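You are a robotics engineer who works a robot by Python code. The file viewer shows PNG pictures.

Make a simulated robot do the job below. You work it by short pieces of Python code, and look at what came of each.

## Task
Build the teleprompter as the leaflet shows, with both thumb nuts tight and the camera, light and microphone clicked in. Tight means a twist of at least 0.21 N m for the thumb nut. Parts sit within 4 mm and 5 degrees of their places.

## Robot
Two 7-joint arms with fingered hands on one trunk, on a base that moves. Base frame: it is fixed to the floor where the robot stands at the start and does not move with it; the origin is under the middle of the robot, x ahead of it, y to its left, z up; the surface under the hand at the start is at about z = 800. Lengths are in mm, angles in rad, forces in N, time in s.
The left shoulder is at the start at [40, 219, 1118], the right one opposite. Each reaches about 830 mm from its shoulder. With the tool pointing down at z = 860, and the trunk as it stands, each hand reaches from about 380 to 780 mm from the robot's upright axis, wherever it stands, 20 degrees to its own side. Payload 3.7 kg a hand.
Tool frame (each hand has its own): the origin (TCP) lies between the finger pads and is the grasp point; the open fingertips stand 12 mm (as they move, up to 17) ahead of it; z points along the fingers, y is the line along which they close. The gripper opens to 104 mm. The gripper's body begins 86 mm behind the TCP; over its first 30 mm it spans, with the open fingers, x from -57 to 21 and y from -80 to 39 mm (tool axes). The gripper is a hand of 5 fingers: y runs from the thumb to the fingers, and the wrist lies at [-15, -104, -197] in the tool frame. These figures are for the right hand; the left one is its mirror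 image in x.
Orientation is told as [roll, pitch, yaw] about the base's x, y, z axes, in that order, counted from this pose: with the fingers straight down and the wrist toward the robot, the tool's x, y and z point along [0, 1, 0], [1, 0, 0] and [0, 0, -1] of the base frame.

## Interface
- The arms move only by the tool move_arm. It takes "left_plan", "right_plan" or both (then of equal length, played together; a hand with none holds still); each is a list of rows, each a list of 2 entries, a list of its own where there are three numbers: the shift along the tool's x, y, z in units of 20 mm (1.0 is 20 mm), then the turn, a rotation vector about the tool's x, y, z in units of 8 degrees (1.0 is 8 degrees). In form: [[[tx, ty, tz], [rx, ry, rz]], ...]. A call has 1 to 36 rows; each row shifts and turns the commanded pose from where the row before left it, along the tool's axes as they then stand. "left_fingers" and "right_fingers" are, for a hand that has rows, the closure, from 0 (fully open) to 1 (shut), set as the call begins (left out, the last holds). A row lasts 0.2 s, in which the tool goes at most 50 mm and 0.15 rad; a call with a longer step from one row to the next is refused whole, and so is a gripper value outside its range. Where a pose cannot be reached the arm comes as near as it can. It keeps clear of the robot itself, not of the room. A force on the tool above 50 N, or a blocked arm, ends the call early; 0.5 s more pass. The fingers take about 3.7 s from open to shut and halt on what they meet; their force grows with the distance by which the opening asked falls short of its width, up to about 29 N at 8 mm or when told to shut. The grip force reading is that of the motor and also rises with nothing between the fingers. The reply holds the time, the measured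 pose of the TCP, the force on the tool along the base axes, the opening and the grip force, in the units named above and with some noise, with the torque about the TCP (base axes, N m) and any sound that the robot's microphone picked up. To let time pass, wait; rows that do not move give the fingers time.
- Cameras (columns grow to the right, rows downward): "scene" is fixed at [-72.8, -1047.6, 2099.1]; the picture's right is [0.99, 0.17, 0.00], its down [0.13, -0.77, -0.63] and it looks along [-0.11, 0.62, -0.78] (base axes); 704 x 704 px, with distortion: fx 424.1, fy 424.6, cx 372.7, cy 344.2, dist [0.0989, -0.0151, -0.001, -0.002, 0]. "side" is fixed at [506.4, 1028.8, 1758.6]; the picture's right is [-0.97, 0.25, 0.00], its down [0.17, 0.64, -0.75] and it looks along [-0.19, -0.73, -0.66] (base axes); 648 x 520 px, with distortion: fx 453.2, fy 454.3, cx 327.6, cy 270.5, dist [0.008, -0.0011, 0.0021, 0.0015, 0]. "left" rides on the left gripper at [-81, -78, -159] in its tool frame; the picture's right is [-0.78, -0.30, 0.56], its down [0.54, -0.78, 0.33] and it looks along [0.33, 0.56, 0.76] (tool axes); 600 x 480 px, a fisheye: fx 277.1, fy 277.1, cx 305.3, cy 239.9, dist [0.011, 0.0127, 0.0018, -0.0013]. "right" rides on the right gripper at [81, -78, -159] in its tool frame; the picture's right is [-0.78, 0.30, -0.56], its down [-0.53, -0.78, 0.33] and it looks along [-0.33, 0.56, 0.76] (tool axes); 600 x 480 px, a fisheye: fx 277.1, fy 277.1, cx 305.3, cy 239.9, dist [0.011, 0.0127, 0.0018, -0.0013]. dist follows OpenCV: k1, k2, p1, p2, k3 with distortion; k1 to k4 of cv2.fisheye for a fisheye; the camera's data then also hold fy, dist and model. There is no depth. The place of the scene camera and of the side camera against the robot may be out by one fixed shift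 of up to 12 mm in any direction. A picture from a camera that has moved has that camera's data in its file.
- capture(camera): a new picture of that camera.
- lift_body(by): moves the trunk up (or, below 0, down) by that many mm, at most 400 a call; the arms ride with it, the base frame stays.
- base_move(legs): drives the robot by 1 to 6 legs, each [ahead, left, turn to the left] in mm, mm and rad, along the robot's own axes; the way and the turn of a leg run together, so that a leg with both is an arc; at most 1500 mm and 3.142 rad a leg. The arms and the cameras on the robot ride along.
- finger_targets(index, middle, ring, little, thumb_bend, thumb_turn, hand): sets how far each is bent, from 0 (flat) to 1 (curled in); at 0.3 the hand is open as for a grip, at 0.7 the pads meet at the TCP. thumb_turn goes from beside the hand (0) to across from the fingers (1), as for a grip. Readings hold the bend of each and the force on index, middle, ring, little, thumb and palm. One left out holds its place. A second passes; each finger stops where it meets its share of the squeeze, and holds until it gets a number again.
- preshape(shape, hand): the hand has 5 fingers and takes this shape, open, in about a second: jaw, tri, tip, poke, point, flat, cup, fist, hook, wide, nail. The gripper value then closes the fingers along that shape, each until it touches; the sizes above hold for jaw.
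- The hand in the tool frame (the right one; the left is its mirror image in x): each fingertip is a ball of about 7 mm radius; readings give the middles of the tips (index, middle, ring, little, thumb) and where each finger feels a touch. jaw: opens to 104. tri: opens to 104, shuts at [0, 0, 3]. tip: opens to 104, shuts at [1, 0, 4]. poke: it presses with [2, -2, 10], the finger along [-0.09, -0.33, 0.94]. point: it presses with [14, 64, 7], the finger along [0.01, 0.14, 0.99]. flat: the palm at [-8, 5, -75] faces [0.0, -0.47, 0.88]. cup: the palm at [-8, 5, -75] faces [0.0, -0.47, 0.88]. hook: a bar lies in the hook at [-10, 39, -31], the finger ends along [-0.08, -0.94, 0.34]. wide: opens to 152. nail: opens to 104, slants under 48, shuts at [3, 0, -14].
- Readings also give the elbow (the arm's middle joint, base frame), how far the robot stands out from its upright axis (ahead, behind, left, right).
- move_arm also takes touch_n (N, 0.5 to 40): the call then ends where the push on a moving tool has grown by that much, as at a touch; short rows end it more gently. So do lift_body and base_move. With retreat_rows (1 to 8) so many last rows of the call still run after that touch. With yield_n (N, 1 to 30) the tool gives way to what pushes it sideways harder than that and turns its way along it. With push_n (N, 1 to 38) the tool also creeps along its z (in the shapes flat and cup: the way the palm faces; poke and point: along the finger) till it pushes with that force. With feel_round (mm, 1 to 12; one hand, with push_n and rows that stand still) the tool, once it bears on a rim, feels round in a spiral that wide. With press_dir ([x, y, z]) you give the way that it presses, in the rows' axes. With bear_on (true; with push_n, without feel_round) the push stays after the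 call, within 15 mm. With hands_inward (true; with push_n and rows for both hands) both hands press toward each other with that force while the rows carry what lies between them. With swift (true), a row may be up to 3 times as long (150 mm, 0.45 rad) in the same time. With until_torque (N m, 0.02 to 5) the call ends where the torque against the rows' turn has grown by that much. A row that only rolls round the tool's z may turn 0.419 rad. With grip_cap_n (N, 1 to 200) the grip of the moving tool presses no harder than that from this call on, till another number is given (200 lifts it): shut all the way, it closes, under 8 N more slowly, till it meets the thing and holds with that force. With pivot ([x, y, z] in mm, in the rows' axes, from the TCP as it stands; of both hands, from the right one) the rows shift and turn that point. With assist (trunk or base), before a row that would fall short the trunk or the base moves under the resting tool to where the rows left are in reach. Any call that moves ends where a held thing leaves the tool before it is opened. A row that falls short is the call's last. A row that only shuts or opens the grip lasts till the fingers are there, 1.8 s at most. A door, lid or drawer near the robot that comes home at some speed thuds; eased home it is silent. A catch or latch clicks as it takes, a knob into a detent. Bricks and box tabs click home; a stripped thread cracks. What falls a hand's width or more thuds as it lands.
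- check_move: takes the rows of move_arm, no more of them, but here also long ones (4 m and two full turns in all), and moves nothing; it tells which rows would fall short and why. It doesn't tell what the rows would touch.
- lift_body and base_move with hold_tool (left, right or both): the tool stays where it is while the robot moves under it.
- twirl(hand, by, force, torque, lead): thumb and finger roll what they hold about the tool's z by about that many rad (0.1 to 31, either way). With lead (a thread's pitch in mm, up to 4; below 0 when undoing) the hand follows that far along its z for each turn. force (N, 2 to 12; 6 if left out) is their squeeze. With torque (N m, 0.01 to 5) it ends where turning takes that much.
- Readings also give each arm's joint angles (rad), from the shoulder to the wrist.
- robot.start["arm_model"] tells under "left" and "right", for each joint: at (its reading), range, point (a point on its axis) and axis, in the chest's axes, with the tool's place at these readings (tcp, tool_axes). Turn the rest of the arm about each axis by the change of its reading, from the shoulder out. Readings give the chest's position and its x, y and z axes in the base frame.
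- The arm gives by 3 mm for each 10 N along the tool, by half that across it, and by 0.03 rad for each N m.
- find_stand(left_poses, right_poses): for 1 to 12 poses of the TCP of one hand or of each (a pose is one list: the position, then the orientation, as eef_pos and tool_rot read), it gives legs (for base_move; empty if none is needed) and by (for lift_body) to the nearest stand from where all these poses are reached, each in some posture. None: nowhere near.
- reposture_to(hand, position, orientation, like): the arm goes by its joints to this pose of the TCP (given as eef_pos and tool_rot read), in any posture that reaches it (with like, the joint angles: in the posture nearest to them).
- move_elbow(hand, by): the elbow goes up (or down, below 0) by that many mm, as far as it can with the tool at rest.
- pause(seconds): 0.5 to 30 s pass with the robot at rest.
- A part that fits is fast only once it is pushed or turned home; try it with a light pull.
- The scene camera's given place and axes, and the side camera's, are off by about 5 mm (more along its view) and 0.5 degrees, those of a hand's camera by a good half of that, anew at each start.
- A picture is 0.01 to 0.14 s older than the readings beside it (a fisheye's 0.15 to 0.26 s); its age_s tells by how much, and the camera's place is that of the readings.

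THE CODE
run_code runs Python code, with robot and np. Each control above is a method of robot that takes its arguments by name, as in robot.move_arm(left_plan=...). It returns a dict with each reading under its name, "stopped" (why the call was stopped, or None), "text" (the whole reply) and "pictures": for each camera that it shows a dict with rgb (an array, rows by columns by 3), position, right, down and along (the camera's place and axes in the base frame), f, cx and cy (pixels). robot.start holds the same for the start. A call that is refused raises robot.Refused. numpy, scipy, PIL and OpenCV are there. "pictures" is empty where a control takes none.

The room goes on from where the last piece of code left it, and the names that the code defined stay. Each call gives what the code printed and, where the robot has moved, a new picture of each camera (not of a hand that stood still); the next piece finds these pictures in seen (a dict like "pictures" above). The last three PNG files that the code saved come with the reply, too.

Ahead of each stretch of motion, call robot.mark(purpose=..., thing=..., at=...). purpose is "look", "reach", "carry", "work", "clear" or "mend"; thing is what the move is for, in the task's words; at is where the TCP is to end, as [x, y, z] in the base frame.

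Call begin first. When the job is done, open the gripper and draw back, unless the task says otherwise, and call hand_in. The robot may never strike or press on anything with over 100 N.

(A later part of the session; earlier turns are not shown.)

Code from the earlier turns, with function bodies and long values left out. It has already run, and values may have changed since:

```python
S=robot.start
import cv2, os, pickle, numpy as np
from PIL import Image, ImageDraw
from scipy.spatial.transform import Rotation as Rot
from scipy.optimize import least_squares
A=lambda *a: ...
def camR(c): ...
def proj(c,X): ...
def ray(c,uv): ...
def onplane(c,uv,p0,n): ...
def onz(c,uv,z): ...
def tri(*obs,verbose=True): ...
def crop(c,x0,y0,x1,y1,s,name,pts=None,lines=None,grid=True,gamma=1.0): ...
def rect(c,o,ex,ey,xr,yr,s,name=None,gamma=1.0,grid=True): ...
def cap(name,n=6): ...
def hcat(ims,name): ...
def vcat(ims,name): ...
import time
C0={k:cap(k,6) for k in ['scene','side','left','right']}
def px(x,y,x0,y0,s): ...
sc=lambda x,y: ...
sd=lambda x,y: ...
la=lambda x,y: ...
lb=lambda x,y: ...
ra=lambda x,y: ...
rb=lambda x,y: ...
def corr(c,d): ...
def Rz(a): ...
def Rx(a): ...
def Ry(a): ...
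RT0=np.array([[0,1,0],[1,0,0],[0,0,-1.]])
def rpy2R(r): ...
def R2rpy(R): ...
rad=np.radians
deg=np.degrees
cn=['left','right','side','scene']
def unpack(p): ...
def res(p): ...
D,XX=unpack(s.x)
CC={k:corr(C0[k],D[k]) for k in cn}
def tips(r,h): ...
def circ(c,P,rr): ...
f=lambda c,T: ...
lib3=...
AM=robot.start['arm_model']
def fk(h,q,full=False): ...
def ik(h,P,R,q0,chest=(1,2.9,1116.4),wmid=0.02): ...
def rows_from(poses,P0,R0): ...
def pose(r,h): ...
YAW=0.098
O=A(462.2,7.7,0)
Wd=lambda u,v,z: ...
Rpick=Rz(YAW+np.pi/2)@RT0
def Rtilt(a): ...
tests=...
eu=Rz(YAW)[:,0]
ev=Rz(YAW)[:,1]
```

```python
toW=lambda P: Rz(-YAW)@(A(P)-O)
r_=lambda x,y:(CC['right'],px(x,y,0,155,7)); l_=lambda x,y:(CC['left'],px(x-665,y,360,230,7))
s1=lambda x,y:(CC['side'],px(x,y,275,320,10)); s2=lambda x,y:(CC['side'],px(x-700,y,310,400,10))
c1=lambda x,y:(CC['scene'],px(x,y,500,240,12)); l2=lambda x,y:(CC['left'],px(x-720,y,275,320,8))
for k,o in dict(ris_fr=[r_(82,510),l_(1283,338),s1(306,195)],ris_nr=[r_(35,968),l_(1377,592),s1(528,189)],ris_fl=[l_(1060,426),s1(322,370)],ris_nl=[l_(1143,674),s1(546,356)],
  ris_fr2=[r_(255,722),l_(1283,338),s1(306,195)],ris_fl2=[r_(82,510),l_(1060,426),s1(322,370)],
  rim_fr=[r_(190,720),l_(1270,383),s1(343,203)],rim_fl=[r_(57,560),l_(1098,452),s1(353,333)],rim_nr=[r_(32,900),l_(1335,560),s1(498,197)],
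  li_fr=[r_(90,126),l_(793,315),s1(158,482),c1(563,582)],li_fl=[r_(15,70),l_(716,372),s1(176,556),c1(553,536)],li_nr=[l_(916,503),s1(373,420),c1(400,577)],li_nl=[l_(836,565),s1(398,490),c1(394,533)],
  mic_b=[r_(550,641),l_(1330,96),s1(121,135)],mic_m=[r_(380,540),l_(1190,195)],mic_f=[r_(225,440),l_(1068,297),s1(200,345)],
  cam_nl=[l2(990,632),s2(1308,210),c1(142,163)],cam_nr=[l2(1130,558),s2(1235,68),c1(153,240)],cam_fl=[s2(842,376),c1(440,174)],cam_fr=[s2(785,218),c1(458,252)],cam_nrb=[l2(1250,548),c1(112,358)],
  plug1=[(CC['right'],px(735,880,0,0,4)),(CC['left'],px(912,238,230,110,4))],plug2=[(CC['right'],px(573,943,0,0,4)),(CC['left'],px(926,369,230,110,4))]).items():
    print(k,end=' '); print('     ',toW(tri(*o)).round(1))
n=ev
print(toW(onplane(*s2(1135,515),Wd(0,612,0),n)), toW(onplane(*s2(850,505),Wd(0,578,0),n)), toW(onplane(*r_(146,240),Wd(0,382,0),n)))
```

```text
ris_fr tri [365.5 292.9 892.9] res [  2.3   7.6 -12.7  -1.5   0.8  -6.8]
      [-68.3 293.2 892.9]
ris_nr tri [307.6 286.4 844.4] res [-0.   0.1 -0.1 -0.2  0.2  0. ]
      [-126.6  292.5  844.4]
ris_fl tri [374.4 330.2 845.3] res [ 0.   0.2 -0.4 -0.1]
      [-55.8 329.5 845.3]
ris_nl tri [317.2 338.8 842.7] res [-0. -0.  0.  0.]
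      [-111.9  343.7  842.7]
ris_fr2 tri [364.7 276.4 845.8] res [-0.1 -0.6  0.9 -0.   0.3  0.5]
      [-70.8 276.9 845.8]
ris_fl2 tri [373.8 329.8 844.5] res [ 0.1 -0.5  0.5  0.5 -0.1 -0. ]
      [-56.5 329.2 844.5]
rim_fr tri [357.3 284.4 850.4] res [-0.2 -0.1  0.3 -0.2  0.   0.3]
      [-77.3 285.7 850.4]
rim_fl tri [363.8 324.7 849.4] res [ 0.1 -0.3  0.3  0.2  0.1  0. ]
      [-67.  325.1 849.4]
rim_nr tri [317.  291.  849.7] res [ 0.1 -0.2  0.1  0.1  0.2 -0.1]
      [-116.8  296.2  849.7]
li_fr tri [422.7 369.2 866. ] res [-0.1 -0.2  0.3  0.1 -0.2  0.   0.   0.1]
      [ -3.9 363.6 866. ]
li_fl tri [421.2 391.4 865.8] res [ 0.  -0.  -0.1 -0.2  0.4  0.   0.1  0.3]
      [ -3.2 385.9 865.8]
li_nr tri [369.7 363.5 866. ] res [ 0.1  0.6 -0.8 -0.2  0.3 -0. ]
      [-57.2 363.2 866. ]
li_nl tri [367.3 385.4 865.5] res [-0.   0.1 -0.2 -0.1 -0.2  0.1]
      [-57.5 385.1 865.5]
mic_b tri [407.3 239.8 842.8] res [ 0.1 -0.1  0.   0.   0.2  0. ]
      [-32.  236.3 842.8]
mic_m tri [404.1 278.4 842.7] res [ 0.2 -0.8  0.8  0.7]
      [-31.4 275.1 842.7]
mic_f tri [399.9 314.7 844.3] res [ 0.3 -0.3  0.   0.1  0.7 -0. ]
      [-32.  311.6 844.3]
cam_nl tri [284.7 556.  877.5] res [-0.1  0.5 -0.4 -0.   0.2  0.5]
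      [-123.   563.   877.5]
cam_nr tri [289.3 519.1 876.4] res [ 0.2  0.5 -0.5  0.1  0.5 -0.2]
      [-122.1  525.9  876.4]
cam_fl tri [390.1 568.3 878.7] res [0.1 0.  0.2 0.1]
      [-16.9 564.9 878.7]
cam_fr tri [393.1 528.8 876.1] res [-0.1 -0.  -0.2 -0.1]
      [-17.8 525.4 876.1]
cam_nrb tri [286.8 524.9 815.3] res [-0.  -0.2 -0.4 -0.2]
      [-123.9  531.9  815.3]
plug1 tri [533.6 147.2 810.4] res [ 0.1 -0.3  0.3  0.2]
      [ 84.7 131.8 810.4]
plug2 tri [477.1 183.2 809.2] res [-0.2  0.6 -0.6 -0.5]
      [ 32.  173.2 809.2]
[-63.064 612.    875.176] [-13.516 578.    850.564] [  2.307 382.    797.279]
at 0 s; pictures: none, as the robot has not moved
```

```python
lib4=r'''
from scipy.ndimage import map_coordinates, gaussian_filter
from scipy.spatial import cKDTree
if 'PAR' not in globals(): PAR={};PRI={};SIG={};POSE={};GEO={};IMG={}
def par(n,v,s):
    PAR[n]=float(v);PRI[n]=float(v);SIG[n]=s
I3=np.eye(3)
def rv(v): return cv2.Rodrigues(np.asarray(v,float))[0]
def box(x0,x1,y0,y1,z0,z1,e='all',occ=True,R=None,t=None):
    c=A((x0+x1)/2,(y0+y1)/2,(z0+z1)/2); h=np.abs(A(x1-x0,y1-y0,z1-z0))/2
    if R is not None: return ('b',R@c+t,h,R,e,occ)
    return ('b',c,h,I3,e,occ)
AXR={'z':I3,'y':np.array([[1,0,0],[0,0,1],[0,-1,0.]]),'x':np.array([[0,0,1],[0,1,0],[-1,0,0.]])}
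def cyl(c,r,hl,ax='z',e='all',occ=True): return ('c',A(c),A(r,r,hl),AXR[ax],e,occ)
D6=['x','y','z','rx','ry','rz']
def defpose(key,parent,t,R=I3,sig=(3,3,3,2,2,2)):
    POSE[key]=(parent,A(t),R)
    for d,s in zip(D6,sig): par(key+'.'+d,0,s)
def six(p,k): return [p[k+'.'+d] for d in D6]
def toolpose(p,im,h):
    P,R=im['tool'][h]; d=six(p,'n'+im['rid'][h]+h[0]); return rv(np.radians(d[3:]))@R,P+d[:3]
def getpose(p,key,im=None):
    if key is None: return I3,np.zeros(3)
    if key in('left','right'): return toolpose(p,im,key)
    pa,t,R=POSE[key]; d=six(p,key); R=rv(np.radians(d[3:]))@R; t=t+d[:3]
    R0,t0=getpose(p,pa,im); return R0@R,R0@t+t0
def local(key):
    pa,t,R=POSE[key]; d=six(PAR,key); return rv(np.radians(d[3:]))@R,t+d[:3]
def getcam(p,im):
    n=im['name']; d=six(p,'cam_'+n); R=im['R']; P=im['position']
    if n in('left','right'):
        P0,R0=im['tool'][n]; R1,P1=toolpose(p,im,n); Q=R1@R0.T; R=Q@R; P=Q@(P-P0)+P1
    P=P+R@d[:3]; R=R@rv(np.radians(d[3:])); k=1+p['f_'+n]/100
    return dict(position=P,right=R[:,0],down=R[:,1],along=R[:,2],f=im['f']*k,fy=im['fy']*k,cx=im['cx']+p['cx_'+n],cy=im['cy']+p['cy_'+n],dist=im['dist'],model=im['model'],rgb=im['rgb'])
def C(k): return getcam(PAR,IMG[k])
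def addimg(key,c,name,r,rid,state,w=1.0):
    im=dict(c); im['name']=name; R=camR(c).T; U,_,V=np.linalg.svd(R); im['R']=U@V
    im['tool']={h:pose(r,h) for h in('left','right')}; im['r']={k:v for k,v in r.items() if k!='pictures'}
    im['rid']={h:rid for h in('left','right')}
    for h in 'lr':
        if 'n'+rid+h+'.x' not in PAR:
            for d,s in zip(D6,NOISE): par('n'+rid+h+'.'+d,0,s)
    im['state']=dict(state); im['w']=w; im['masks']=[]; im['pts']=[]
    g=np.asarray(c['rgb'],np.float32); im['g']=gaussian_filter(g,(0.5,0.5,0))
    IMG[key]=im; return im
NOISE=(.3,.3,.3,.1,.1,.1)
def capsules(r,own=None):
    out=[]
    for h in('left','right'):
        P,R=pose(r,h); s=1 if h=='right' else -1; T=lambda v:P+R@(A(v)*[s,1,1])
        tp=A(r[h+'_fingertips'])*[s,1,1]
        kn=[(10,18,-78),(-10,22,-76),(-29,18,-80),(-46,12,-88)]
        for k,t in zip(kn,tp[:4]):
            m=(A(k)+t)/2+A(0,16,0); out+=[(T(k),T(m),14),(T(m),T(t),11.5)]
        m=(A(3,-30,-100)+tp[4])/2; out+=[(T((3,-30,-100)),T(m),20),(T(m),T(tp[4]),11.5)]
        if h!=own:
            out+=[(T((-17,8,-85)),T((-15,-70,-160)),46),(T((-15,-70,-160)),T((-15,-137,-241)),55),(T((81,-78,-159)),T((40,-110,-200)),30)]
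            out+=[(T((-15,-137,-241)),A(r[h+'_elbow']),58),(A(r[h+'_elbow']),A(r['chest position'])+A(r['chest axes']).T@A(39,-219*s,0),66)]
    return out
OWN={'right':[(360,215),(368,185),(400,178),(450,205),(540,285),(600,285),(600,480),(455,480),(448,425),(405,360),(400,265),(372,258)],
     'left':[(251,220),(243,192),(210,186),(160,215),(85,282),(0,290),(0,480),(140,480),(175,420),(178,385),(215,330),(218,268),(243,258)]}
def visible(cam,P,prims,caps):
    o=cam['position']; D=o-P; L=np.linalg.norm(D,axis=1); D=D/L[:,None]; vis=np.ones(len(P),bool)
    for ty,c,h,R in prims:
        q=(P-c)@R; d=D@R; d=np.where(np.abs(d)<1e-9,1e-9,d); hh=np.maximum(h-0.03,0.001)
        if ty=='b':
            t1=(-hh-q)/d;t2=(hh-q)/d; a=np.minimum(t1,t2).max(1); b=np.maximum(t1,t2).min(1)
        else:
            aa=d[:,0]**2+d[:,1]**2; bb=q[:,0]*d[:,0]+q[:,1]*d[:,1]; cc=q[:,0]**2+q[:,1]**2-hh[0]**2; di=bb*bb-aa*cc; sq=np.sqrt(np.maximum(di,0))
            t1=(-hh[2]-q[:,2])/d[:,2];t2=(hh[2]-q[:,2])/d[:,2]
            a=np.maximum((-bb-sq)/aa,np.minimum(t1,t2)); b=np.where(di>0,np.minimum((-bb+sq)/aa,np.maximum(t1,t2)),-1e9)
        vis&=~((b>a)&(b>0)&(a<L))
    for a,b,rr in caps:
        n=int(np.linalg.norm(b-a)/rr*2)+2
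        for t in np.linspace(0,1,n):
            w=a+t*(b-a)-P; s=np.clip((w*D).sum(1),0,L); vis&=np.linalg.norm(w-s[:,None]*D,axis=1)>rr
    return vis
def samples(im,step=2.5,usecaps=True):
    cam=getcam(PAR,im); allp=[]; S_=[]
    for ob,pk in im['state'].items():
        Ro,to=getpose(PAR,pk,im)
        for i,(ty,c,h,R,e,occ) in enumerate(GEO[ob](PAR)):
            cw=Ro@c+to; Rw=Ro@R
            if occ: allp.append((ty,cw,h,Rw))
            if not e: continue
            sc=cam['f']/np.linalg.norm(cw-cam['position']); segs=[]
            if ty=='b':
                for ax in range(3):
                    o1,o2=[k for k in range(3) if k!=ax]
                    for s1 in(-1,1):
                        for s2 in(-1,1):
                            if (h[o1]<1e-6 and s1<0) or (h[o2]<1e-6 and s2<0): continue
                            tag=['.']*3; tag[o1]='+-'[s1<0]; tag[o2]='+-'[s2<0]; tag=''.join(tag)
                            if e=='top':
                                if tag[2]!='+': continue
                            elif e not in('all','show') and tag not in e.split(): continue
                            n=int(2*h[ax]*sc/step)
                            if n<1: continue
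                            s=np.zeros((n,3)); s[:,o1]=s1;s[:,o2]=s2; s[:,ax]=(np.arange(n)+.5)/n*2-1; t=np.zeros((n,3)); t[:,ax]=1; segs.append((s,t,tag))
            else:
                n=max(8,int(6.28*h[0]*sc/step*1.5)); a=np.arange(n)/n*2*np.pi
                for z in {'all':(-1,1),'show':(-1,1),'top':(1,),'side':(),'sidetop':(1,),'sidebot':(-1,),'bot':(-1,)}[e]:
                    segs.append((np.stack([np.cos(a),np.sin(a),a*0+z],1),np.stack([-np.sin(a),np.cos(a),a*0],1),'rim%d'%z))
                if e not in('top','bot'):
                    q=(cam['position']-cw)@Rw; dd=np.hypot(q[0],q[1]); n=int(2*h[2]*sc/step)
                    if dd>h[0] and n>0:
                        for sg in(-1,1):
                            a=np.arctan2(q[1],q[0])+sg*np.arccos(h[0]/dd); z=(np.arange(n)+.5)/n*2-1
                            segs.append((np.stack([z*0+np.cos(a),z*0+np.sin(a),z],1),np.tile([0,0,1.],(n,1)),'sil%d'%sg))
            for s,t,tag in segs: S_.append((ob,i,s,cw+(s*h)@Rw.T,t@Rw.T,tag,e!='show'))
    P=np.concatenate([x[3] for x in S_]); T=np.concatenate([x[4] for x in S_]); s=np.concatenate([x[2] for x in S_])
    eid=np.concatenate([[j]*len(x[2]) for j,x in enumerate(S_)])
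    q=proj(cam,P); H,W=im['rgb'].shape[:2]
    ok=(q[:,0]>3)&(q[:,0]<W-4)&(q[:,1]>3)&(q[:,1]<H-4)&((P-cam['position'])@cam['along']>20)
    m=np.ones((H,W),np.uint8)
    if im['name'] in OWN:
        cv2.fillPoly(m,[np.array(OWN[im['name']],np.int32)],0); ok&=np.hypot(q[:,0]-im['cx'],q[:,1]-im['cy'])<314
    for pl in im['masks']: cv2.fillPoly(m,[np.array(pl,np.int32)],0)
    ok[ok]&=m[q[ok,1].astype(int),q[ok,0].astype(int)]>0
    ok[ok]&=visible(cam,P[ok],allp,capsules(im['r'],im['name']) if usecaps else [])
    P,T,s,eid,q=P[ok],T[ok],s[ok],eid[ok],q[ok]
    t=proj(cam,P+T*.1)-q; t/=np.linalg.norm(t,axis=1)[:,None]+1e-12
    return S_,s,eid,q,t
def assoc(k,w=2.0,thr=3.0,only=None,sep=1.6):
    im=IMG[k]; S_,s,eid,q,t=samples(im); n=np.stack([-t[:,1],t[:,0]],1)
    im['obs']={}
    if len(q)==0: return
    lim=np.full(len(q),9.)
    for a,b in cKDTree(q).query_pairs(5.0):
        if eid[a]!=eid[b] and abs(t[a]@t[b])>.85 and abs((q[a]-q[b])@t[a])<2:
            d=abs((q[a]-q[b])@n[a])
            if d>0.35: lim[a]=min(lim[a],d); lim[b]=min(lim[b],d)
    ds=np.arange(-w-1,w+1.01,.25); pr=0
    for o in(-.8,0,.8):
        Q=q[:,None,:]+ds[None,:,None]*n[:,None,:]+o*t[:,None,:]
        pr=pr+cv2.remap(im['g'],Q[...,0].astype(np.float32),Q[...,1].astype(np.float32),cv2.INTER_CUBIC)/3
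    g=np.linalg.norm(pr[:,4:]-pr[:,:-4],axis=2)/1.732; dd=ds[2:-2]
    pk=np.zeros_like(g); pk[:,1:-1]=g[:,1:-1]*((g[:,1:-1]>=g[:,:-2])&(g[:,1:-1]>g[:,2:]))
    pk*=np.abs(dd)[None,:]<=np.minimum(w,np.maximum(lim*.5,0.5))[:,None]
    j=np.clip(pk.argmax(1),1,len(dd)-2); ii=np.arange(len(q)); gm=pk[ii,j]
    a,b,c=g[ii,j-1],g[ii,j],g[ii,j+1]; off=dd[j]+.25*np.clip(.5*(a-c)/(a-2*b+c-1e-9),-1,1)
    ok=(gm>thr)&(lim>sep)&np.array([S_[e][6] for e in eid]); m=q+off[:,None]*n
    wt=np.minimum(1,gm/12)*np.where(lim<3.2,.4,1)
    for e in np.unique(eid[ok]):
        sel=ok&(eid==e); ob,i=S_[e][:2]
        if only and ob not in only: continue
        N=sel.sum()
        if N<0.3*(eid==e).sum(): continue
        im['obs'].setdefault(ob,[]).append((np.full(N,i),s[sel],m[sel],n[sel],wt[sel]*im['w']/np.sqrt(.25**2+N*.12**2),np.full(N,S_[e][5],dtype='U6')))
    im['obs']={ob:[np.concatenate(x) for x in zip(*L)] for ob,L in im['obs'].items()}
class Log(dict):
    def __getitem__(s,k): s.used.add(k); return dict.__getitem__(s,k)
def blockres(p,im,ob):
    if ob is None:
        cam=getcam(p,im); r=[]
        for pk,X,uv,sg in im['pts']:
            Ro,to=getpose(p,pk,im); r+=list(proj(cam,Ro@A(X(p) if callable(X) else X)+to)-uv)
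        return np.array(r)
    i,s,m,n,wt,_=im['obs'][ob]; G=GEO[ob](p); Ro,to=getpose(p,im['state'][ob],im)
    c=np.array([g[1] for g in G])[i]; h=np.array([g[2] for g in G])[i]; R=np.array([g[3] for g in G])[i]
    P=(c+np.einsum('nij,nj->ni',R,s*h))@Ro.T+to
    return ((proj(getcam(p,im),P)-m)*n).sum(1)
COV={}
def solve(keys,free=None,it=3,verbose=False):
    fr=[k for k in PAR if SIG[k]>0 and (free is None or free(k))]; ix={k:i for i,k in enumerate(fr)}
    B=[]
    for k in keys:
        im=IMG[k]
        for ob in list(im.get('obs',{}))+([None] if im['pts'] else []):
            p=Log(PAR); p.used=set(); r=blockres(p,im,ob); us=[u for u in p.used if u in ix]; p=dict(PAR)
            if not us: continue
            J=np.zeros((len(r),len(us)))
            for j,u in enumerate(us):
                p[u]+=1e-3; J[:,j]=(blockres(p,im,ob)-r)/1e-3; p[u]=PAR[u]
            wt=im['obs'][ob][4] if ob else np.repeat([1/x[3] for x in im['pts']],2)
            B.append((np.array([ix[u] for u in us]),J,r,wt,ob))
    x=np.zeros(len(fr)); sg=np.array([SIG[k] for k in fr]); d0=np.array([PAR[k]-PRI[k] for k in fr])
    for n in range(8):
        H=np.diag(1/sg**2); g=d0/sg**2; cs=[2,1,.7,.5,.4,.35,.35,.35][n]
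        for id_,J,r,wt,ob in B:
            e=r+J@x[id_]; W=wt**2/(1+(e/cs)**2) if ob else wt**2
            H[np.ix_(id_,id_)]+=J.T@(J*W[:,None]); g[id_]+=J.T@(W*r)
        x=-np.linalg.solve(H,g)
    sd=np.sqrt(np.diag(np.linalg.inv(H)))
    for k in fr: PAR[k]+=x[ix[k]]; COV[k]=sd[ix[k]]
    e=np.concatenate([r+J@x[i] for i,J,r,wt,ob in B]); return len(e),float(np.median(np.abs(e))),float(np.abs(x).max())
def fit(keys,free=None,ws=(2.5,2,1.5,1.2,1),only=None,thr=3.0):
    for w in ws:
        for k in keys: assoc(k,w,only=only,thr=thr)
        o=solve(keys,free)
    print('fit',o)
def show(k,x0,y0,x1,y1,s,name=None,gamma=.7,usecaps=True,step=None):
    im=IMG[k]; o=crop(im,x0,y0,x1,y1,s,None,gamma=gamma); d=ImageDraw.Draw(o)
    S_,ss,eid,q,t=samples(im,step=step or 5/s,usecaps=usecaps)
    for x,y in (q-[x0,y0])*s: d.rectangle([x-.5,y-.5,x+.5,y+.5],fill=(255,0,255))
    if name: o.save(name)
    return o
def rep(*pre):
    for q in pre: print(', '.join('%s %.2f(%.2f)'%(k,PAR[k],COV.get(k,0)) for k in PAR if k.startswith(q) and SIG[k]>0))
'''
open('lib4.py','w').write(lib4); exec(lib4)
for k in cn:
    hand=k in('left','right')
    for d,v,s in zip(D6,D[k],(2.5,2.5,6,.3,.3,.3) if hand else (8,8,10,.5,.5,.5)):
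        par('cam_%s.%s'%(k,d),0,s); PAR['cam_%s.%s'%(k,d)]=v
    par('f_'+k,0,0.15); par('cx_'+k,0,.5); par('cy_'+k,0,.5)
defpose('base',None,O+[0,0,812],Rz(YAW),(3,3,3,0,0,1))
defpose('board',None,O+[0,0,807],Rz(YAW),(0,0,3,0,0,1))
for n,v,s in [('U',139.3,1),('v0',-148,1),('v1',100.5,1),('t',8,1),('ri',99.5,1),('si',105.5,1),('so',114.5,1),('ro',118.5,1),('rh',12,1),('r0',-77,1),('r1',96,1),('s0',-72.5,1),('s1',92,1),
   ('f0',93,1),('lh',4,1),('l1',-34,1),('lw',3,.5),('b1',-55,1),('b0',-66,1),('bh',14,1),('pv',-101.5,1),('pB',15.5,1),('pS',-17,1),('rB',5,.5),('rS',3.5,.5),('ph',14,1),('ru',127.4,1),('rr',3,.5),('rt',162.5,2),('rr2',3.3,.5)]: par('B_'+n,v,s)
def g_base(p):
    q=lambda n:p['B_'+n]
    L=[box(-q('U'),q('U'),q('v0'),q('v1'),-q('t'),0)]
    for s in(-1,1):
        L+=[box(s*q('ri'),s*q('ro'),q('r0'),q('r1'),0,q('rh')),box(s*q('si'),s*q('so'),q('s0'),q('s1'),q('rh'),q('rh'),occ=False)]
        L+=[cyl((s*q('ru'),0,70),q('rr'),70,e='side'),cyl((s*q('ru'),0,q('rt')-7),q('rr2'),7,e='sidetop')]
    L+=[box(-q('ri'),q('ri'),q('f0'),q('f0')+q('lw'),0,q('lh')),box(-q('ri'),q('ri'),q('l1')-q('lw'),q('l1'),0,q('lh')),box(-q('ri'),q('ri'),q('b0'),q('b1'),0,q('bh'))]
    L+=[cyl((q('pB'),q('pv'),q('ph')/2),q('rB'),q('ph')/2),cyl((q('pS'),q('pv'),q('ph')/2),q('rS'),q('ph')/2)]
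    return L
GEO['base']=g_base
for n,v in [('u0',-139),('u1',295),('v0',216.5),('v1',615)]: par('K_'+n,v,3)
RACK=dict(tab=(254,194,124,8),back=(318,209,128.5,4),green=(382.4,161,146,6),red=(446.4,161,146,6),glass=(510,209,163,4),lid=(574.5,275,164,5))
def g_board(p):
    L=[box(p['K_u0'],p['K_u1'],p['K_v0'],p['K_v1'],-3,0,e='top')]
    for k,(v,w,h,t) in RACK.items():
        for s in(-1,1): L.append(box(150-85,150+85,v+s*(t/2+1.5),v+s*(t/2+7),0,12,e=None))
    return L
GEO['board']=g_board
STATE={'base':'base','board':'board'}
for k,(v,w,h,t) in RACK.items():
    kk='side' if k in('green','red') else k
    par(kk+'_w',w,2);par(kk+'_h',h,2);par(kk+'_t',t,1)
    GEO[k]=(lambda kk:lambda p:[box(-p[kk+'_w']/2,p[kk+'_w']/2,-p[kk+'_t']/2,p[kk+'_t']/2,0,p[kk+'_h'])])(kk)
    defpose(k+'0','board',(150,v,0),I3,(2,2,0,1.5,0,.7)); STATE[k]=k+'0'
for n,v,s in [('w',58,2),('d',54,2),('h',37.5,2),('ro',22,1),('ri',19,1),('rh',5,1)]: par('ris_'+n,v,s)
GEO['ris']=lambda p:[box(-p['ris_w']/2,p['ris_w']/2,-p['ris_d']/2,p['ris_d']/2,0,p['ris_h']),
   box(-p['ris_ro'],p['ris_ro'],-p['ris_ro'],p['ris_ro'],p['ris_h'],p['ris_h']+p['ris_rh']),box(-p['ris_ri'],p['ris_ri'],-p['ris_ri'],p['ris_ri'],p['ris_h']+p['ris_rh'],p['ris_h']+p['ris_rh'],occ=False)]
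defpose('ris0','board',(-91.6,310.6,0),Rz(rad(-15)),(2,2,0,0,0,3)); STATE['ris']='ris0'
par('nut_r',14,1);par('nut_h',14,2);par('nut_i',3.7,1)
for k,pp in [('nut1',(-91,247.8,0)),('nut2',(-56.5,492.5,0))]:
    GEO[k]=lambda p:[cyl((0,0,p['nut_h']/2),p['nut_r'],p['nut_h']/2),cyl((0,0,p['nut_h']/2),p['nut_i'],p['nut_h']/2,e='top',occ=False)]
    defpose(k+'0','board',pp,I3,(3,3,0,0,0,0)); STATE[k]=k+'0'
for n,v,s in [('w',54,2),('d',22,2),('z0',14,4),('z1',59,2),('f',9,2),('fh',5,2)]: par('li_'+n,v,s)
GEO['li']=lambda p:[box(-p['li_w']/2,p['li_w']/2,-p['li_d']/2,p['li_d']/2,p['li_z0'],p['li_z1'])]
defpose('li0','board',(-30.5,374.5,0),I3,(2,2,0,0,0,3)); STATE['li']='li0'
for n,v,s in [('z',36,2),('r1',8.5,1),('r2',12,1),('y0',-37,2),('y1',2,2),('y2',38,0)]: par('mic_'+n,v,s)
GEO['mic']=lambda p:[cyl((0,(p['mic_y0']+p['mic_y1'])/2,p['mic_z']),p['mic_r1'],(p['mic_y1']-p['mic_y0'])/2,'y'),cyl((0,(p['mic_y2']+p['mic_y1'])/2,p['mic_z']),p['mic_r2'],(p['mic_y2']-p['mic_y1'])/2,'y',e='side')]
defpose('mic0','board',(-31.7,273.5,0),I3,(2,.1,0,0,0,3)); STATE['mic']='mic0'
for n,v,s in [('w',106,2),('d',36,2),('z0',8,3),('z1',70,2),('lr',21,2),('lz',39,3),('ll',38,4)]: par('kam_'+n,v,s)
GEO['kam']=lambda p:[box(-p['kam_w']/2,p['kam_w']/2,-p['kam_d']/2,p['kam_d']/2,p['kam_z0'],p['kam_z1']),cyl((0,p['kam_d']/2+p['kam_ll']/2,p['kam_lz']),p['kam_lr'],p['kam_ll']/2,'y')]
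defpose('kam0','board',(-70,546,0),I3,(2,2,0,0,0,3)); STATE['kam']='kam0'
for k in cn: addimg('0'+k,C0[k],k,S,'0',STATE)
t0=time.time()
fit(['0'+k for k in cn]); print(time.time()-t0)
rep('cam_','f_','cx','cy','base','board','B_','tab','back','side','green','red','glass','lid','ris','nut','li_','li0','mic','kam')
show('0right',0,0,350,430,3.2,'a.png'); show('0left',230,40,600,420,3.4,'b.png'); show('0side',140,220,400,520,4,'c.png')
```

```text
fit (5313, 0.14643885953774263, 1.2062144855289971)
3.925358295440674
cam_left.x -0.98(1.23), cam_left.y 0.65(1.01), cam_left.z -1.82(1.71), cam_left.rx -0.05(0.15), cam_left.ry 0.18(0.14), cam_left.rz -0.16(0.15), cam_right.x -0.23(1.18), cam_right.y 0.40(0.98), cam_right.z 10.31(1.44), cam_right.rx -0.17(0.14), cam_right.ry 0.20(0.13), cam_right.rz -0.24(0.15), cam_side.x 0.89(2.93), cam_side.y 0.51(2.05), cam_side.z -8.88(2.49), cam_side.rx -0.15(0.09), cam_side.ry 0.12(0.14), cam_side.rz -0.08(0.12), cam_scene.x -2.72(4.66), cam_scene.y -7.35(4.11), cam_scene.z -0.92(4.27), cam_scene.rx 0.21(0.12), cam_scene.ry 0.31(0.16), cam_scene.rz -0.62(0.16)
f_left 0.00(0.13), f_right -0.07(0.12), f_side -0.08(0.14), f_scene 0.01(0.15)
cx_left 0.01(0.44), cx_right -0.03(0.44), cx_side -0.06(0.48), cx_scene 0.08(0.48)
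cy_left 0.19(0.43), cy_right -0.05(0.45), cy_side -0.11(0.48), cy_scene -0.09(0.49)
base.x 1.86(0.64), base.y 0.00(0.79), base.z -0.40(1.65), base.rz -0.10(0.16)
board.z 0.73(1.64), board.rz -0.07(0.16)
B_U 139.30(0.25), B_v0 -148.45(0.42), B_v1 99.45(0.38), B_t 8.56(0.84), B_ri 98.59(0.18), B_si 105.11(0.22), B_so 113.99(0.25), B_ro 118.93(0.25), B_rh 14.60(0.33), B_r0 -77.36(0.32), B_r1 95.56(0.33), B_s0 -72.58(0.72), B_s1 91.74(0.55), B_f0 93.82(0.46), B_lh 3.68(0.94), B_l1 -33.25(0.63), B_lw 2.77(0.38), B_b1 -54.97(0.27), B_b0 -65.21(0.34), B_bh 14.64(0.35), B_pv -101.44(0.39), B_pB 14.92(0.25), B_pS -17.31(0.49), B_rB 5.43(0.19), B_rS 3.50(0.29), B_ph 11.30(0.47), B_ru 127.53(0.24), B_rr 3.78(0.08), B_rt 161.43(0.42), B_rr2 3.88(0.09)
tab_w 195.60(0.45), tab_h 123.60(0.41), tab_t 6.91(0.18), tab0.x -0.44(0.60), tab0.y 0.67(0.60), tab0.rx 0.13(0.13), tab0.rz -0.01(0.08)
back_w 209.68(0.52), back_h 127.91(0.73), back_t 3.57(0.36), back0.x -0.41(0.61), back0.y 0.48(0.60), back0.rx 0.12(0.20), back0.rz -0.10(0.11)
side_w 161.63(0.37), side_h 144.88(0.41), side_t 6.02(0.24)
green0.x -0.37(0.61), green0.y -1.28(0.70), green0.rx -0.51(0.22), green0.rz -0.38(0.14)
red0.x -0.38(0.61), red0.y -0.18(0.97), red0.rx -0.09(0.38), red0.rz -0.19(0.19)
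glass_w 209.86(0.53), glass_h 163.06(0.74), glass_t 4.88(0.60), glass0.x -0.31(0.63), glass0.y 1.54(0.87), glass0.rx 0.33(0.27), glass0.rz -0.05(0.29)
lid_w 275.86(0.67), lid_h 163.14(1.43), lid_t 5.45(0.65), lid0.x -0.37(0.65), lid0.y 0.42(0.88), lid0.rx -0.16(0.36), lid0.rz -0.08(0.19)
ris_w 57.82(0.21), ris_d 53.61(0.25), ris_h 35.16(0.40), ris_ro 21.66(0.16), ris_ri 19.30(0.23), ris_rh 5.33(0.55), ris0.x 0.56(0.61), ris0.y 0.05(0.57), ris0.rz 0.07(0.17)
nut_r 14.06(0.11), nut_h 14.75(0.44), nut_i 3.78(0.14), nut10.x 0.49(0.61), nut10.y -0.07(0.60), nut20.x 0.23(0.63), nut20.y 0.90(0.65)
li_w 55.08(0.26), li_d 22.07(0.26), li_z0 14.83(0.46), li_z1 57.42(0.40), li_f 9.00(2.00), li_fh 5.00(2.00)
li0.x -0.34(0.58), li0.y -0.12(0.55), li0.rz 0.38(0.38)
mic_z 32.03(0.47), mic_r1 8.82(0.11), mic_r2 12.60(0.11), mic_y0 -36.95(0.61), mic_y1 1.06(0.64), mic0.x 0.80(0.58), mic0.y -0.00(0.10), mic0.rz 0.10(0.20)
kam_w 105.52(0.42), kam_d 38.00(0.40), kam_z0 7.37(0.87), kam_z1 68.05(0.49), kam_lr 21.63(0.24), kam_lz 39.59(0.67), kam_ll 34.79(0.47), kam0.x -0.67(0.63), kam0.y -1.06(0.66), kam0.rz 0.07(0.26)
at 0 s; pictures: a.png, b.png, c.png
```

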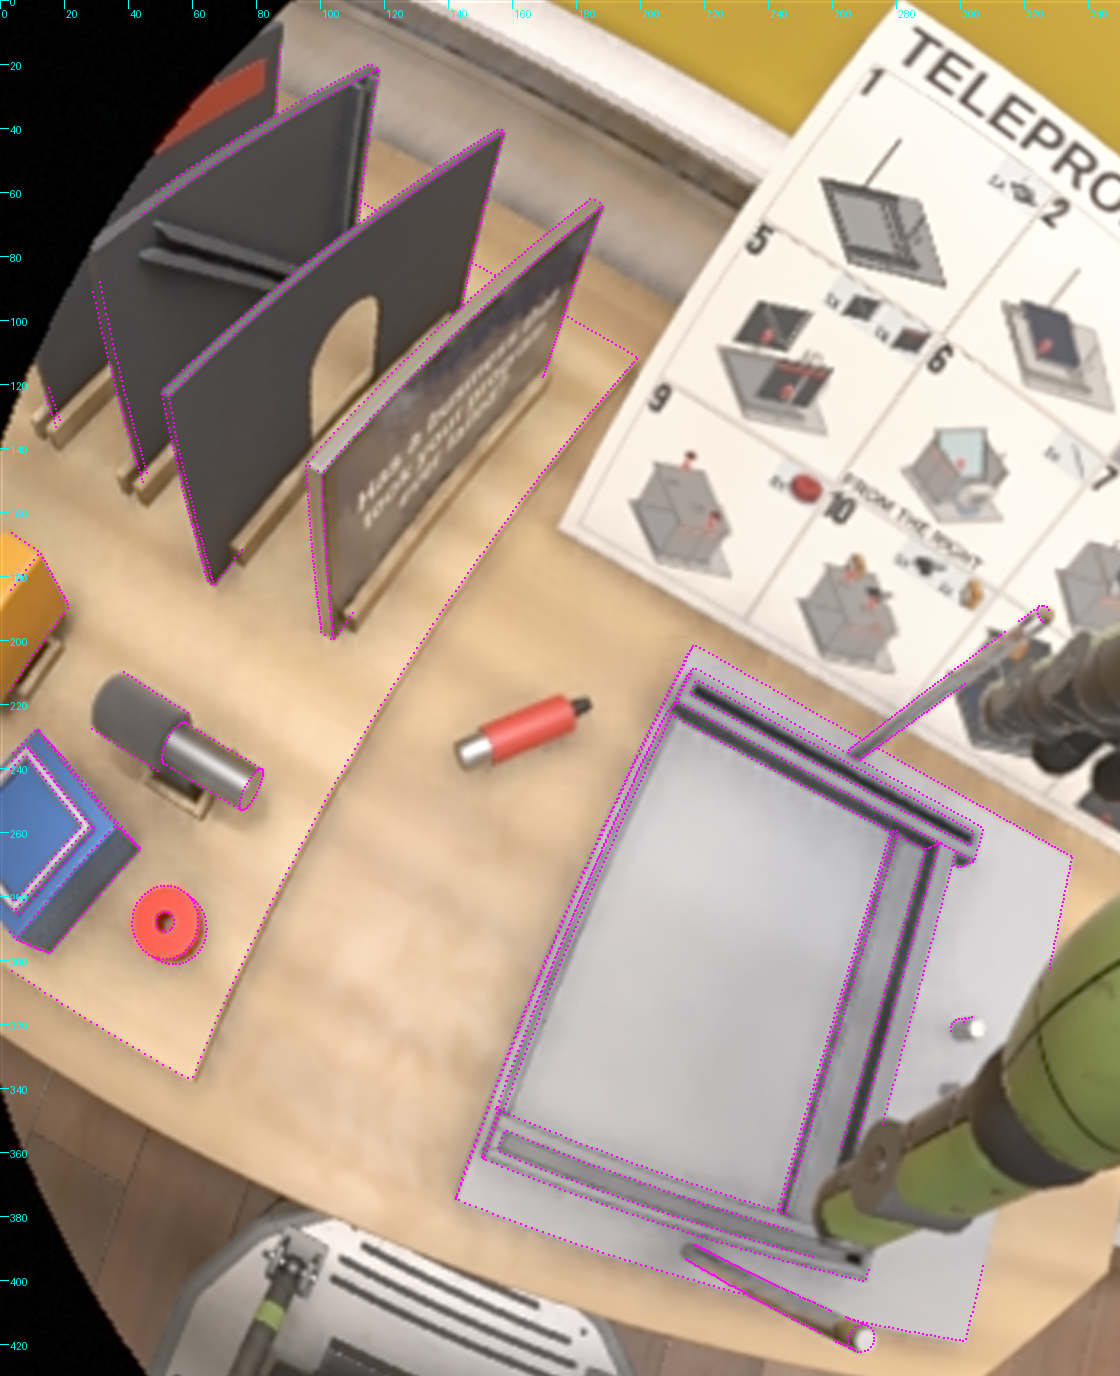

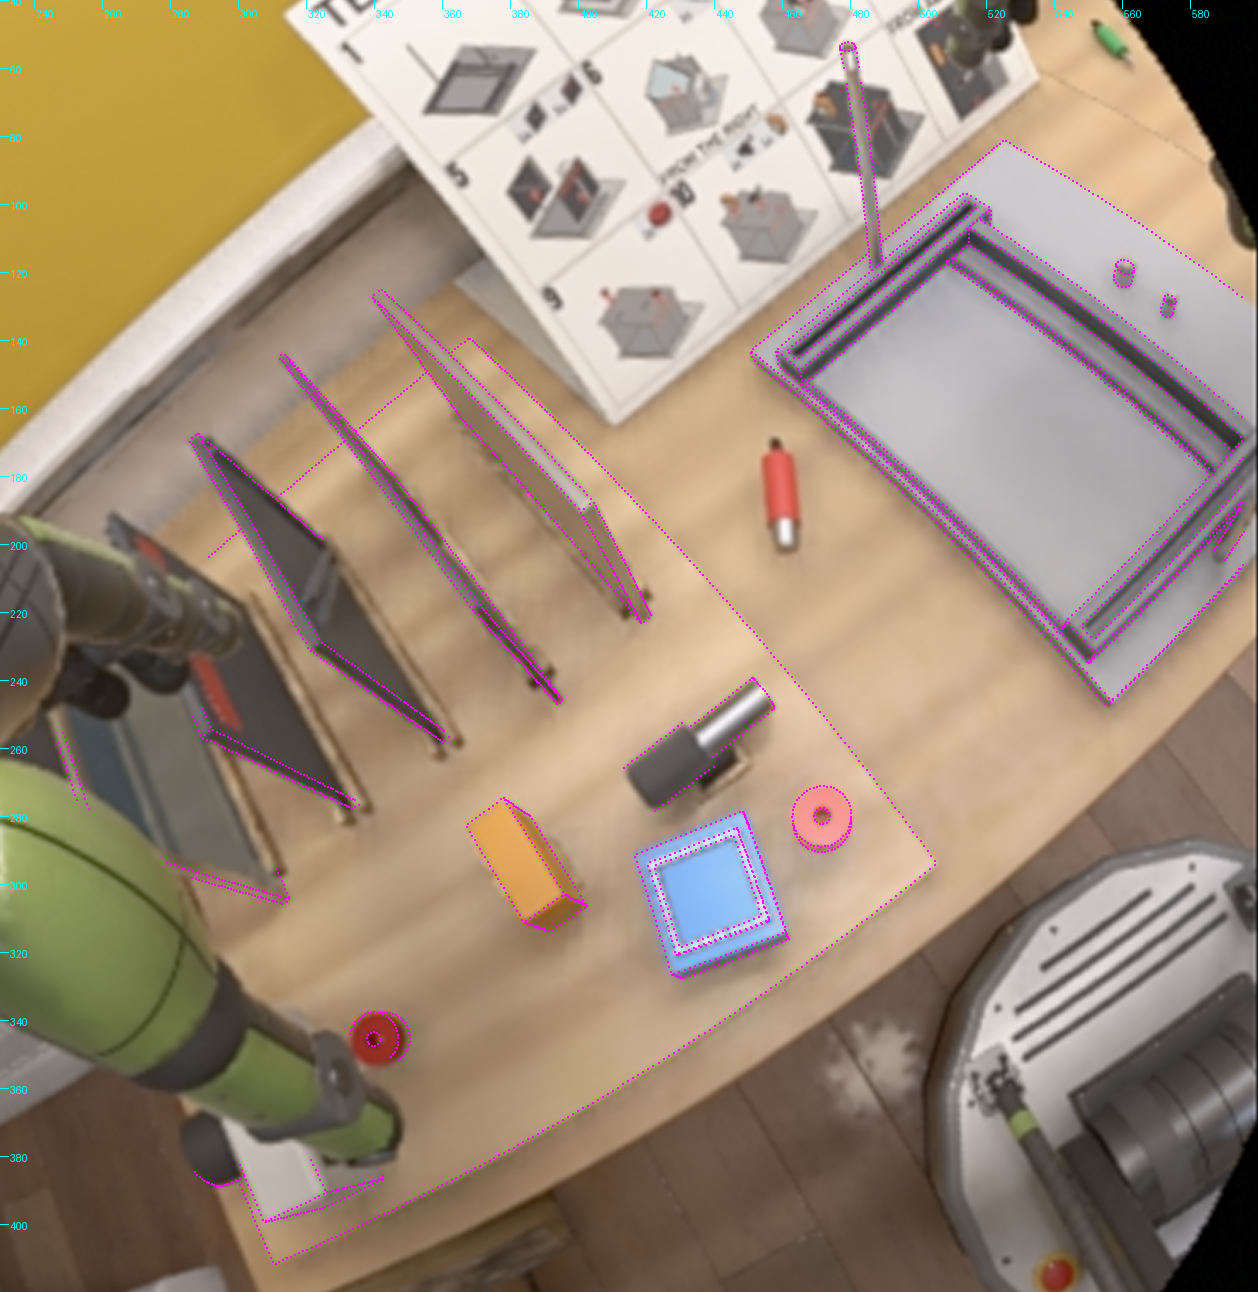

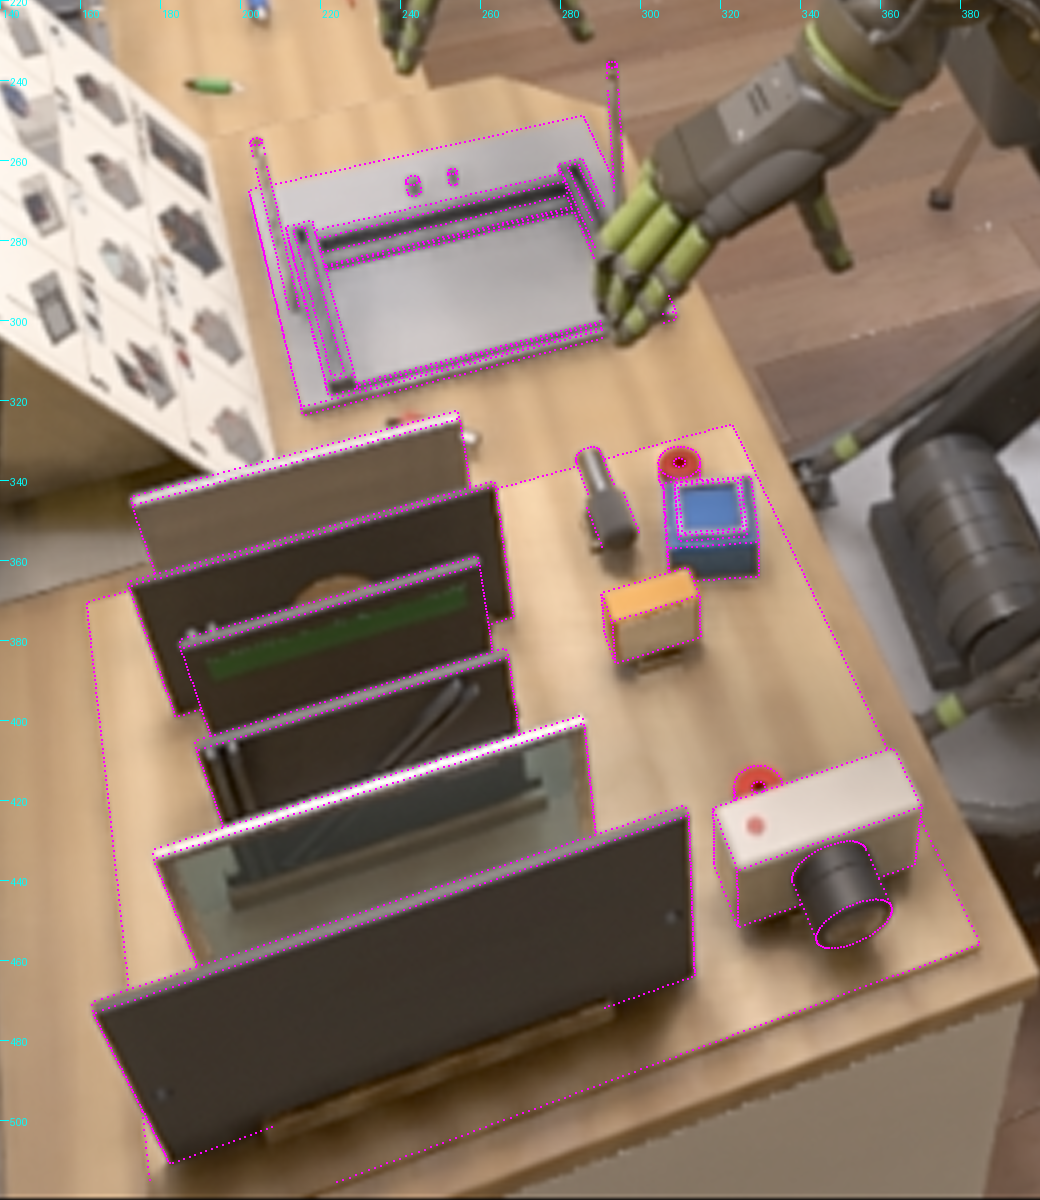

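```python
par('K_u1',305,10)
from scipy.optimize import minimize
# free-space map of right camera
m=np.ones((480,600),np.uint8)
cv2.fillPoly(m,[np.array(OWN['right'],np.int32),],0)
cv2.fillPoly(m,[np.array([(300,215),(370,185),(400,260),(345,256),(305,236)],np.int32)],0)
cv2.fillPoly(m,[np.array([(252,375),(268,347),(310,325),(340,275),(400,260),(410,345),(330,375),(262,392)],np.int32)],0)
yy,xx=np.mgrid[:480,:600]; m[np.hypot(xx-305,yy-240)>315]=0; m[0]=m[-1]=0; m[:,0]=m[:,-1]=0
SDF=cv2.distanceTransform(m,cv2.DIST_L2,5)-cv2.distanceTransform(1-m,cv2.DIST_L2,5)
def camat(h,P,R):
    k='0'+h; c=C(k); R0,P0=toolpose(PAR,IMG[k],h); Q=R@R0.T; o=dict(c)
    o['position']=Q@(c['position']-P0)+P
    for a in('right','down','along'): o[a]=Q@c[a]
    return o
KP=np.array([Wd(*p) for p in [(110,95,826),(-110,95,826),(110,-75,826),(-110,-75,826),(30,-130,812),(-30,-130,812),(138,90,975),(-138,90,975),(138,-72,975),(-138,-72,975),(0,100,1020)]])
HP=A([[6,66,10],[-43,64,-19],[0,-67,9],[24,74,-40],[-58,50,-60],[81,-78,-159]])
def cost(x,verbose=False):
    P=Wd(*(x[:3]*100)); R=rpy2R(x[3:]); c=camat('right',P,R); q=proj(c,KP)
    qc=np.clip(q,0,[599,479]); d=map_coordinates(SDF,[qc[:,1],qc[:,0]],order=1)-np.linalg.norm(q-qc,axis=1)
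    hp=np.array([toW(P+R@p) for p in HP]); cw=toW(c['position'])
    J=(np.maximum(0,15-d)**2).sum()+(np.maximum(0,hp[:,1]+200)**2).sum()+(np.maximum(0,hp[:,0]-175)**2).sum()+0.1*np.sum((cw-[-30,-260,1110])**2)+20*np.sum(x[3:]**2)
    if verbose: print(P.round(),x[3:],'cam',cw.round(),'\n',d.round(),'\n',hp.round(),q.round())
    return J
for x0 in [A(.67,-2.5,9.5,0,-.3,1.2),A(.67,-2.5,9.5,.5,-.3,.5)]:
    s=minimize(cost,x0,method='Powell'); print(s.fun); cost(s.x,True)
    P=Wd(*(s.x[:3]*100)); R=rpy2R(s.x[3:]); q,e,er=ik('right',P,R,A(AM['right']['at'])); print(q,e,er,[p.round()+[1,3,1116] for p in fk('right',q,True)[2][3:6]])
def RL(tilt,al,yaw=90):
    return Rz(YAW)@Rx(-rad(tilt))@Ry(-rad(al))@Rz(rad(yaw))@RT0
for al in(0,12,20):
    q=A(AM['left']['at'])
    for P,R in[(Wd(150,254,980),RL(0,al)),(Wd(150,254,918),RL(0,al)),(Wd(40,200,950),RL(15,al)),(Wd(0,70,855),RL(70,al)),(Wd(0,100,830),RL(20,al))]:
        q,e,er=ik('left',P,R,q); print(al,q.round(2),round(e,1),round(er,3))
```

```text
13.93259318843494
[ 470. -204.  933.] [0.762 0.325 0.098] cam [ -30. -260. 1110.] 
 [150. 105.  61.  63.  43.  41.  73.  15.  90.  44.  17.] 
 [[  48. -200.  909.]
 [  42. -255.  898.]
 [ -79. -205.  949.]
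 [  71. -221.  953.]
 [  35. -295.  921.]
 [ -33. -262. 1120.]] [[156. 182.]
 [109. 313.]
 [244. 189.]
 [193. 357.]
 [268. 258.]
 [254. 306.]
 [102. 109.]
 [ 15. 318.]
 [191.  90.]
 [ 79. 388.]
 [ 17. 188.]]
[ 1.246  1.175 -1.24   1.796 -1.318  0.978 -2.371] 0.011041302298677712 0.0004613046983548872 [array([ 175., -504., 1077.]), array([ 263., -467., 1080.]), array([ 427., -355., 1092.])]
22.65986712800307
[ 482. -229.  935.] [0.551 0.208 0.579] cam [ -29. -266. 1116.] 
 [108.  99.  57. 144.  45.  89.  20.  14.  53.  34.  22.] 
 [[  48. -199.  916.]
 [  72. -251.  916.]
 [ -66. -265.  942.]
 [  69. -200.  966.]
 [  81. -285.  945.]
 [ -32. -269. 1126.]] [[209. 108.]
 [ 99. 191.]
 [276. 162.]
 [144. 272.]
 [258. 231.]
 [221. 264.]
 [204.  20.]
 [ 19. 144.]
 [286.  53.]
 [ 34. 235.]
 [ 92.  39.]]
[ 0.948  0.838 -0.592  1.522 -1.523  1.575 -2.982] 0.23183940252851182 0.007853951992822258 [array([ 229., -446., 1001.]), array([ 318., -430., 1031.]), array([ 487., -363., 1114.])]
0 [ 1.76  0.41 -1.74  1.05  1.26 -1.99  2.19] 0.0 0.001
0 [ 1.75  0.39 -1.94  1.08  1.38 -1.82  2.28] 0.0 0.0
0 [ 1.98  0.61 -1.98  1.67  1.71 -1.71  2.64] 0.0 0.0
0 [ 1.37  0.89 -1.63  1.86  1.72 -0.91  2.51] 0.0 0.0
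0 [ 1.66  0.43 -1.91  1.71  1.55 -1.55  2.94] 0.0 0.001
12 [ 1.7   0.52 -1.61  1.32  1.08 -1.99  2.39] 0.0 0.001
12 [ 1.72  0.51 -1.85  1.33  1.2  -1.8   2.51] 0.0 0.0
12 [ 1.94  0.68 -1.91  1.85  1.52 -1.71  2.87] 0.0 0.001
12 [ 1.18  0.93 -1.43  2.01  1.35 -0.92  2.9 ] 0.0 0.001
12 [ 1.14  0.47 -1.29  1.86  1.   -1.99  2.98] 0.9 0.029
20 [ 1.64  0.58 -1.54  1.46  0.96 -1.99  2.5 ] 0.0 0.001
20 [ 1.66  0.57 -1.77  1.47  1.04 -1.81  2.64] 0.0 0.0
20 [ 1.7   0.73 -1.62  1.95  1.29 -1.88  2.98] 0.0 0.002
20 [ 0.65  0.77 -0.81  2.1   1.02 -1.27  2.96] 0.0 0.001
20 [ 1.04  0.5  -1.22  1.96  0.82 -1.99  2.98] 3.0 0.097
at 0 s; pictures: none, as the robot has not moved
```

```python
def fkfast(h):
    m=AM[h]; pts=[A(p) for p in m['point']]; ax=[A(a)/np.linalg.norm(a) for a in m['axis']]; at=A(m['at']); tcp=A(m['tcp']); TA=A(m['tool_axes']).T
    def f(q):
        R=I3; t=np.zeros(3)
        for i in range(7):
            Ri=rv(ax[i]*(q[i]-at[i])); t=R@(pts[i]-Ri@pts[i])+t; R=R@Ri
        return R@tcp+t,R@TA
    return f
FK={h:fkfast(h) for h in('left','right')}
def ikm(h,P,R,q0,dx=0,dy=0,dh=0,dz=0):
    rg=A(AM[h]['range']); Rb=Rz(-dh); P=Rb@(P-A(1+dx,2.9+dy,1116.4+dz)); R=Rb@R
    def f(q):
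        p,r=FK[h](q); mg=np.minimum(q-rg[:,0],rg[:,1]-q)
        return np.concatenate([(p-P)/100,cv2.Rodrigues(r@R.T)[0].ravel(),0.02*np.exp(-mg/0.25),0.001*(q-q0)])
    s=least_squares(f,np.clip(q0,rg[:,0]+.03,rg[:,1]-.03),bounds=(rg[:,0],rg[:,1]),max_nfev=60); q=s.x
    mg=np.minimum(q-rg[:,0],rg[:,1]-q); e=np.linalg.norm(s.fun[:6])
    return q,(mg.min() if e<.01 else -e)
T2={'tabpre':((150,254,960),RL(0,0)),'tabpl':((0,70,855),RL(70,0)),'tabend':((0,100,830),RL(20,0)),'lidup':((150,575,1000),RL(0,0)),'lidpl':((0,70,990),RL(90,0)),
 'glins':((0,175,1060),RL(45,0)),'glin':((0,60,940),RL(45,0)),'grup':((150,382,1085),RL(0,0)),'grpl':((110,30,945),RL(0,0,0)),'rdpl':((-110,30,975),RL(0,0,0)),
 'bkpk':((150,318,925),RL(0,0,-90)),'bkup':((0,-60,1090),RL(0,0,-90)),'ris':((-91,310,830),RL(0,0,-15)),'rispl':((0,-102,835),RL(0,0,0)),'kam':((-70,546,860),RL(0,0,-90)),'kampl':((0,-102,900),RL(0,0,-90)),
 'nutF':((127,0,990),RL(0,0,-30)),'nutN':((-127,0,990),RL(0,0,-30))}
print(list(T2))
for st in[(0,0,0,0),(0,0,0,100),(0,-80,0,100),(40,-100,0,100),(0,0,-.3,100)]:
    for q0 in(A(1.7,.5,-1.6,1.3,1.2,-1.7,1.8),A(1.7,.5,-1.6,1.3,-1.7,1.7,-1.)):
        print(st,A([ikm('left',Wd(*P),R,q0,*st)[1] for P,R in T2.values()]).round(2))
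P0,R0=pose(S,'left')
print(robot.check_move(left_plan=rows_from([(Wd(150,254,970),RL(0,0)),(Wd(150,254,918),RL(0,0)),(Wd(150,254,945),RL(0,0)),(Wd(40,200,950),RL(15,0)),(Wd(0,70,855),RL(70,0)),(Wd(0,100,830),RL(20,0))],P0,R0))['text'])
```

```text
['tabpre', 'tabpl', 'tabend', 'lidup', 'lidpl', 'glins', 'glin', 'grup', 'grpl', 'rdpl', 'bkpk', 'bkup', 'ris', 'rispl', 'kam', 'kampl', 'nutF', 'nutN']
(0, 0, 0, 0) [0.27 0.5  0.09 0.42 0.55 0.5  0.2  0.2  0.67 0.2  0.46 0.71 0.08 0.39 0.45 0.63 0.78 0.17]
(0, 0, 0, 0) [ 0.27  0.66  0.53  0.42  0.6   0.49  0.66  0.2   0.72  0.2  -0.84 -0.32  0.08  0.38  0.2  -0.22  0.59  0.17]
(0, 0, 0, 100) [0.35 0.61 0.18 0.53 0.68 0.44 0.22 0.29 0.76 0.2  0.53 0.74 0.27 0.39 0.56 0.62 0.79 0.15]
(0, 0, 0, 100) [ 0.35  0.81  0.57  0.53  0.68  0.6   0.69  0.29  0.65  0.2  -0.18 -0.28  0.25  0.34 -0.04 -0.18  0.69  0.15]
(0, -80, 0, 100) [ 0.39  0.85  0.27 -0.03  0.67  0.54  0.34  0.33  0.81  0.03 -0.08  0.76  0.42  0.61 -0.02  0.85  0.97  0.  ]
(0, -80, 0, 100) [ 0.39  0.85  0.58 -0.03  0.76  0.54  0.67  0.33  0.62  0.03 -0.19 -0.36  0.19  0.43 -0.23 -0.04  0.57  0.  ]
(40, -100, 0, 100) [ 0.37  0.72  0.23  0.51  0.64  0.5   0.32  0.31  0.65 -0.17  0.31  0.69  0.39  0.56 -0.01  0.79  0.77 -0.2 ]
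(40, -100, 0, 100) [ 0.37  0.72  0.56  0.5   0.64  0.5   0.5   0.31  0.57 -0.17 -0.17 -0.31  0.25  0.38 -0.2  -0.03  0.65 -0.2 ]
(0, 0, -0.3, 100) [ 0.3   0.49  0.09  0.44  0.46  0.33  0.13  0.15  0.65 -0.02  0.65  0.68  0.17  0.54  0.36  0.83  0.74 -0.09]
(0, 0, -0.3, 100) [ 0.3   0.58  0.56  0.44  0.46  0.38  0.44  0.15  0.58 -0.02  0.04 -0.17 -0.01  0.48  0.17 -0.06  0.74 -0.09]
left hand would fall short: row 1, 2, 3, 4, 6 (row 1: joint 1, 2 at its end (1 is at the shoulder); short by 45.0 mm and 0.262 rad; the last pose is in reach with the trunk moved by 50.0 mm; with assist the robot looks for a place from which the rows are in reach)
left fingertips at the last pose, as now bent (base frame): [[453.0, 161.0, 809.0], [436.0, 160.0, 808.0], [419.0, 160.0, 811.0], [404.0, 163.0, 830.0], [458.0, 51.0, 850.0]]
at 0 s; pictures: scene, side
```

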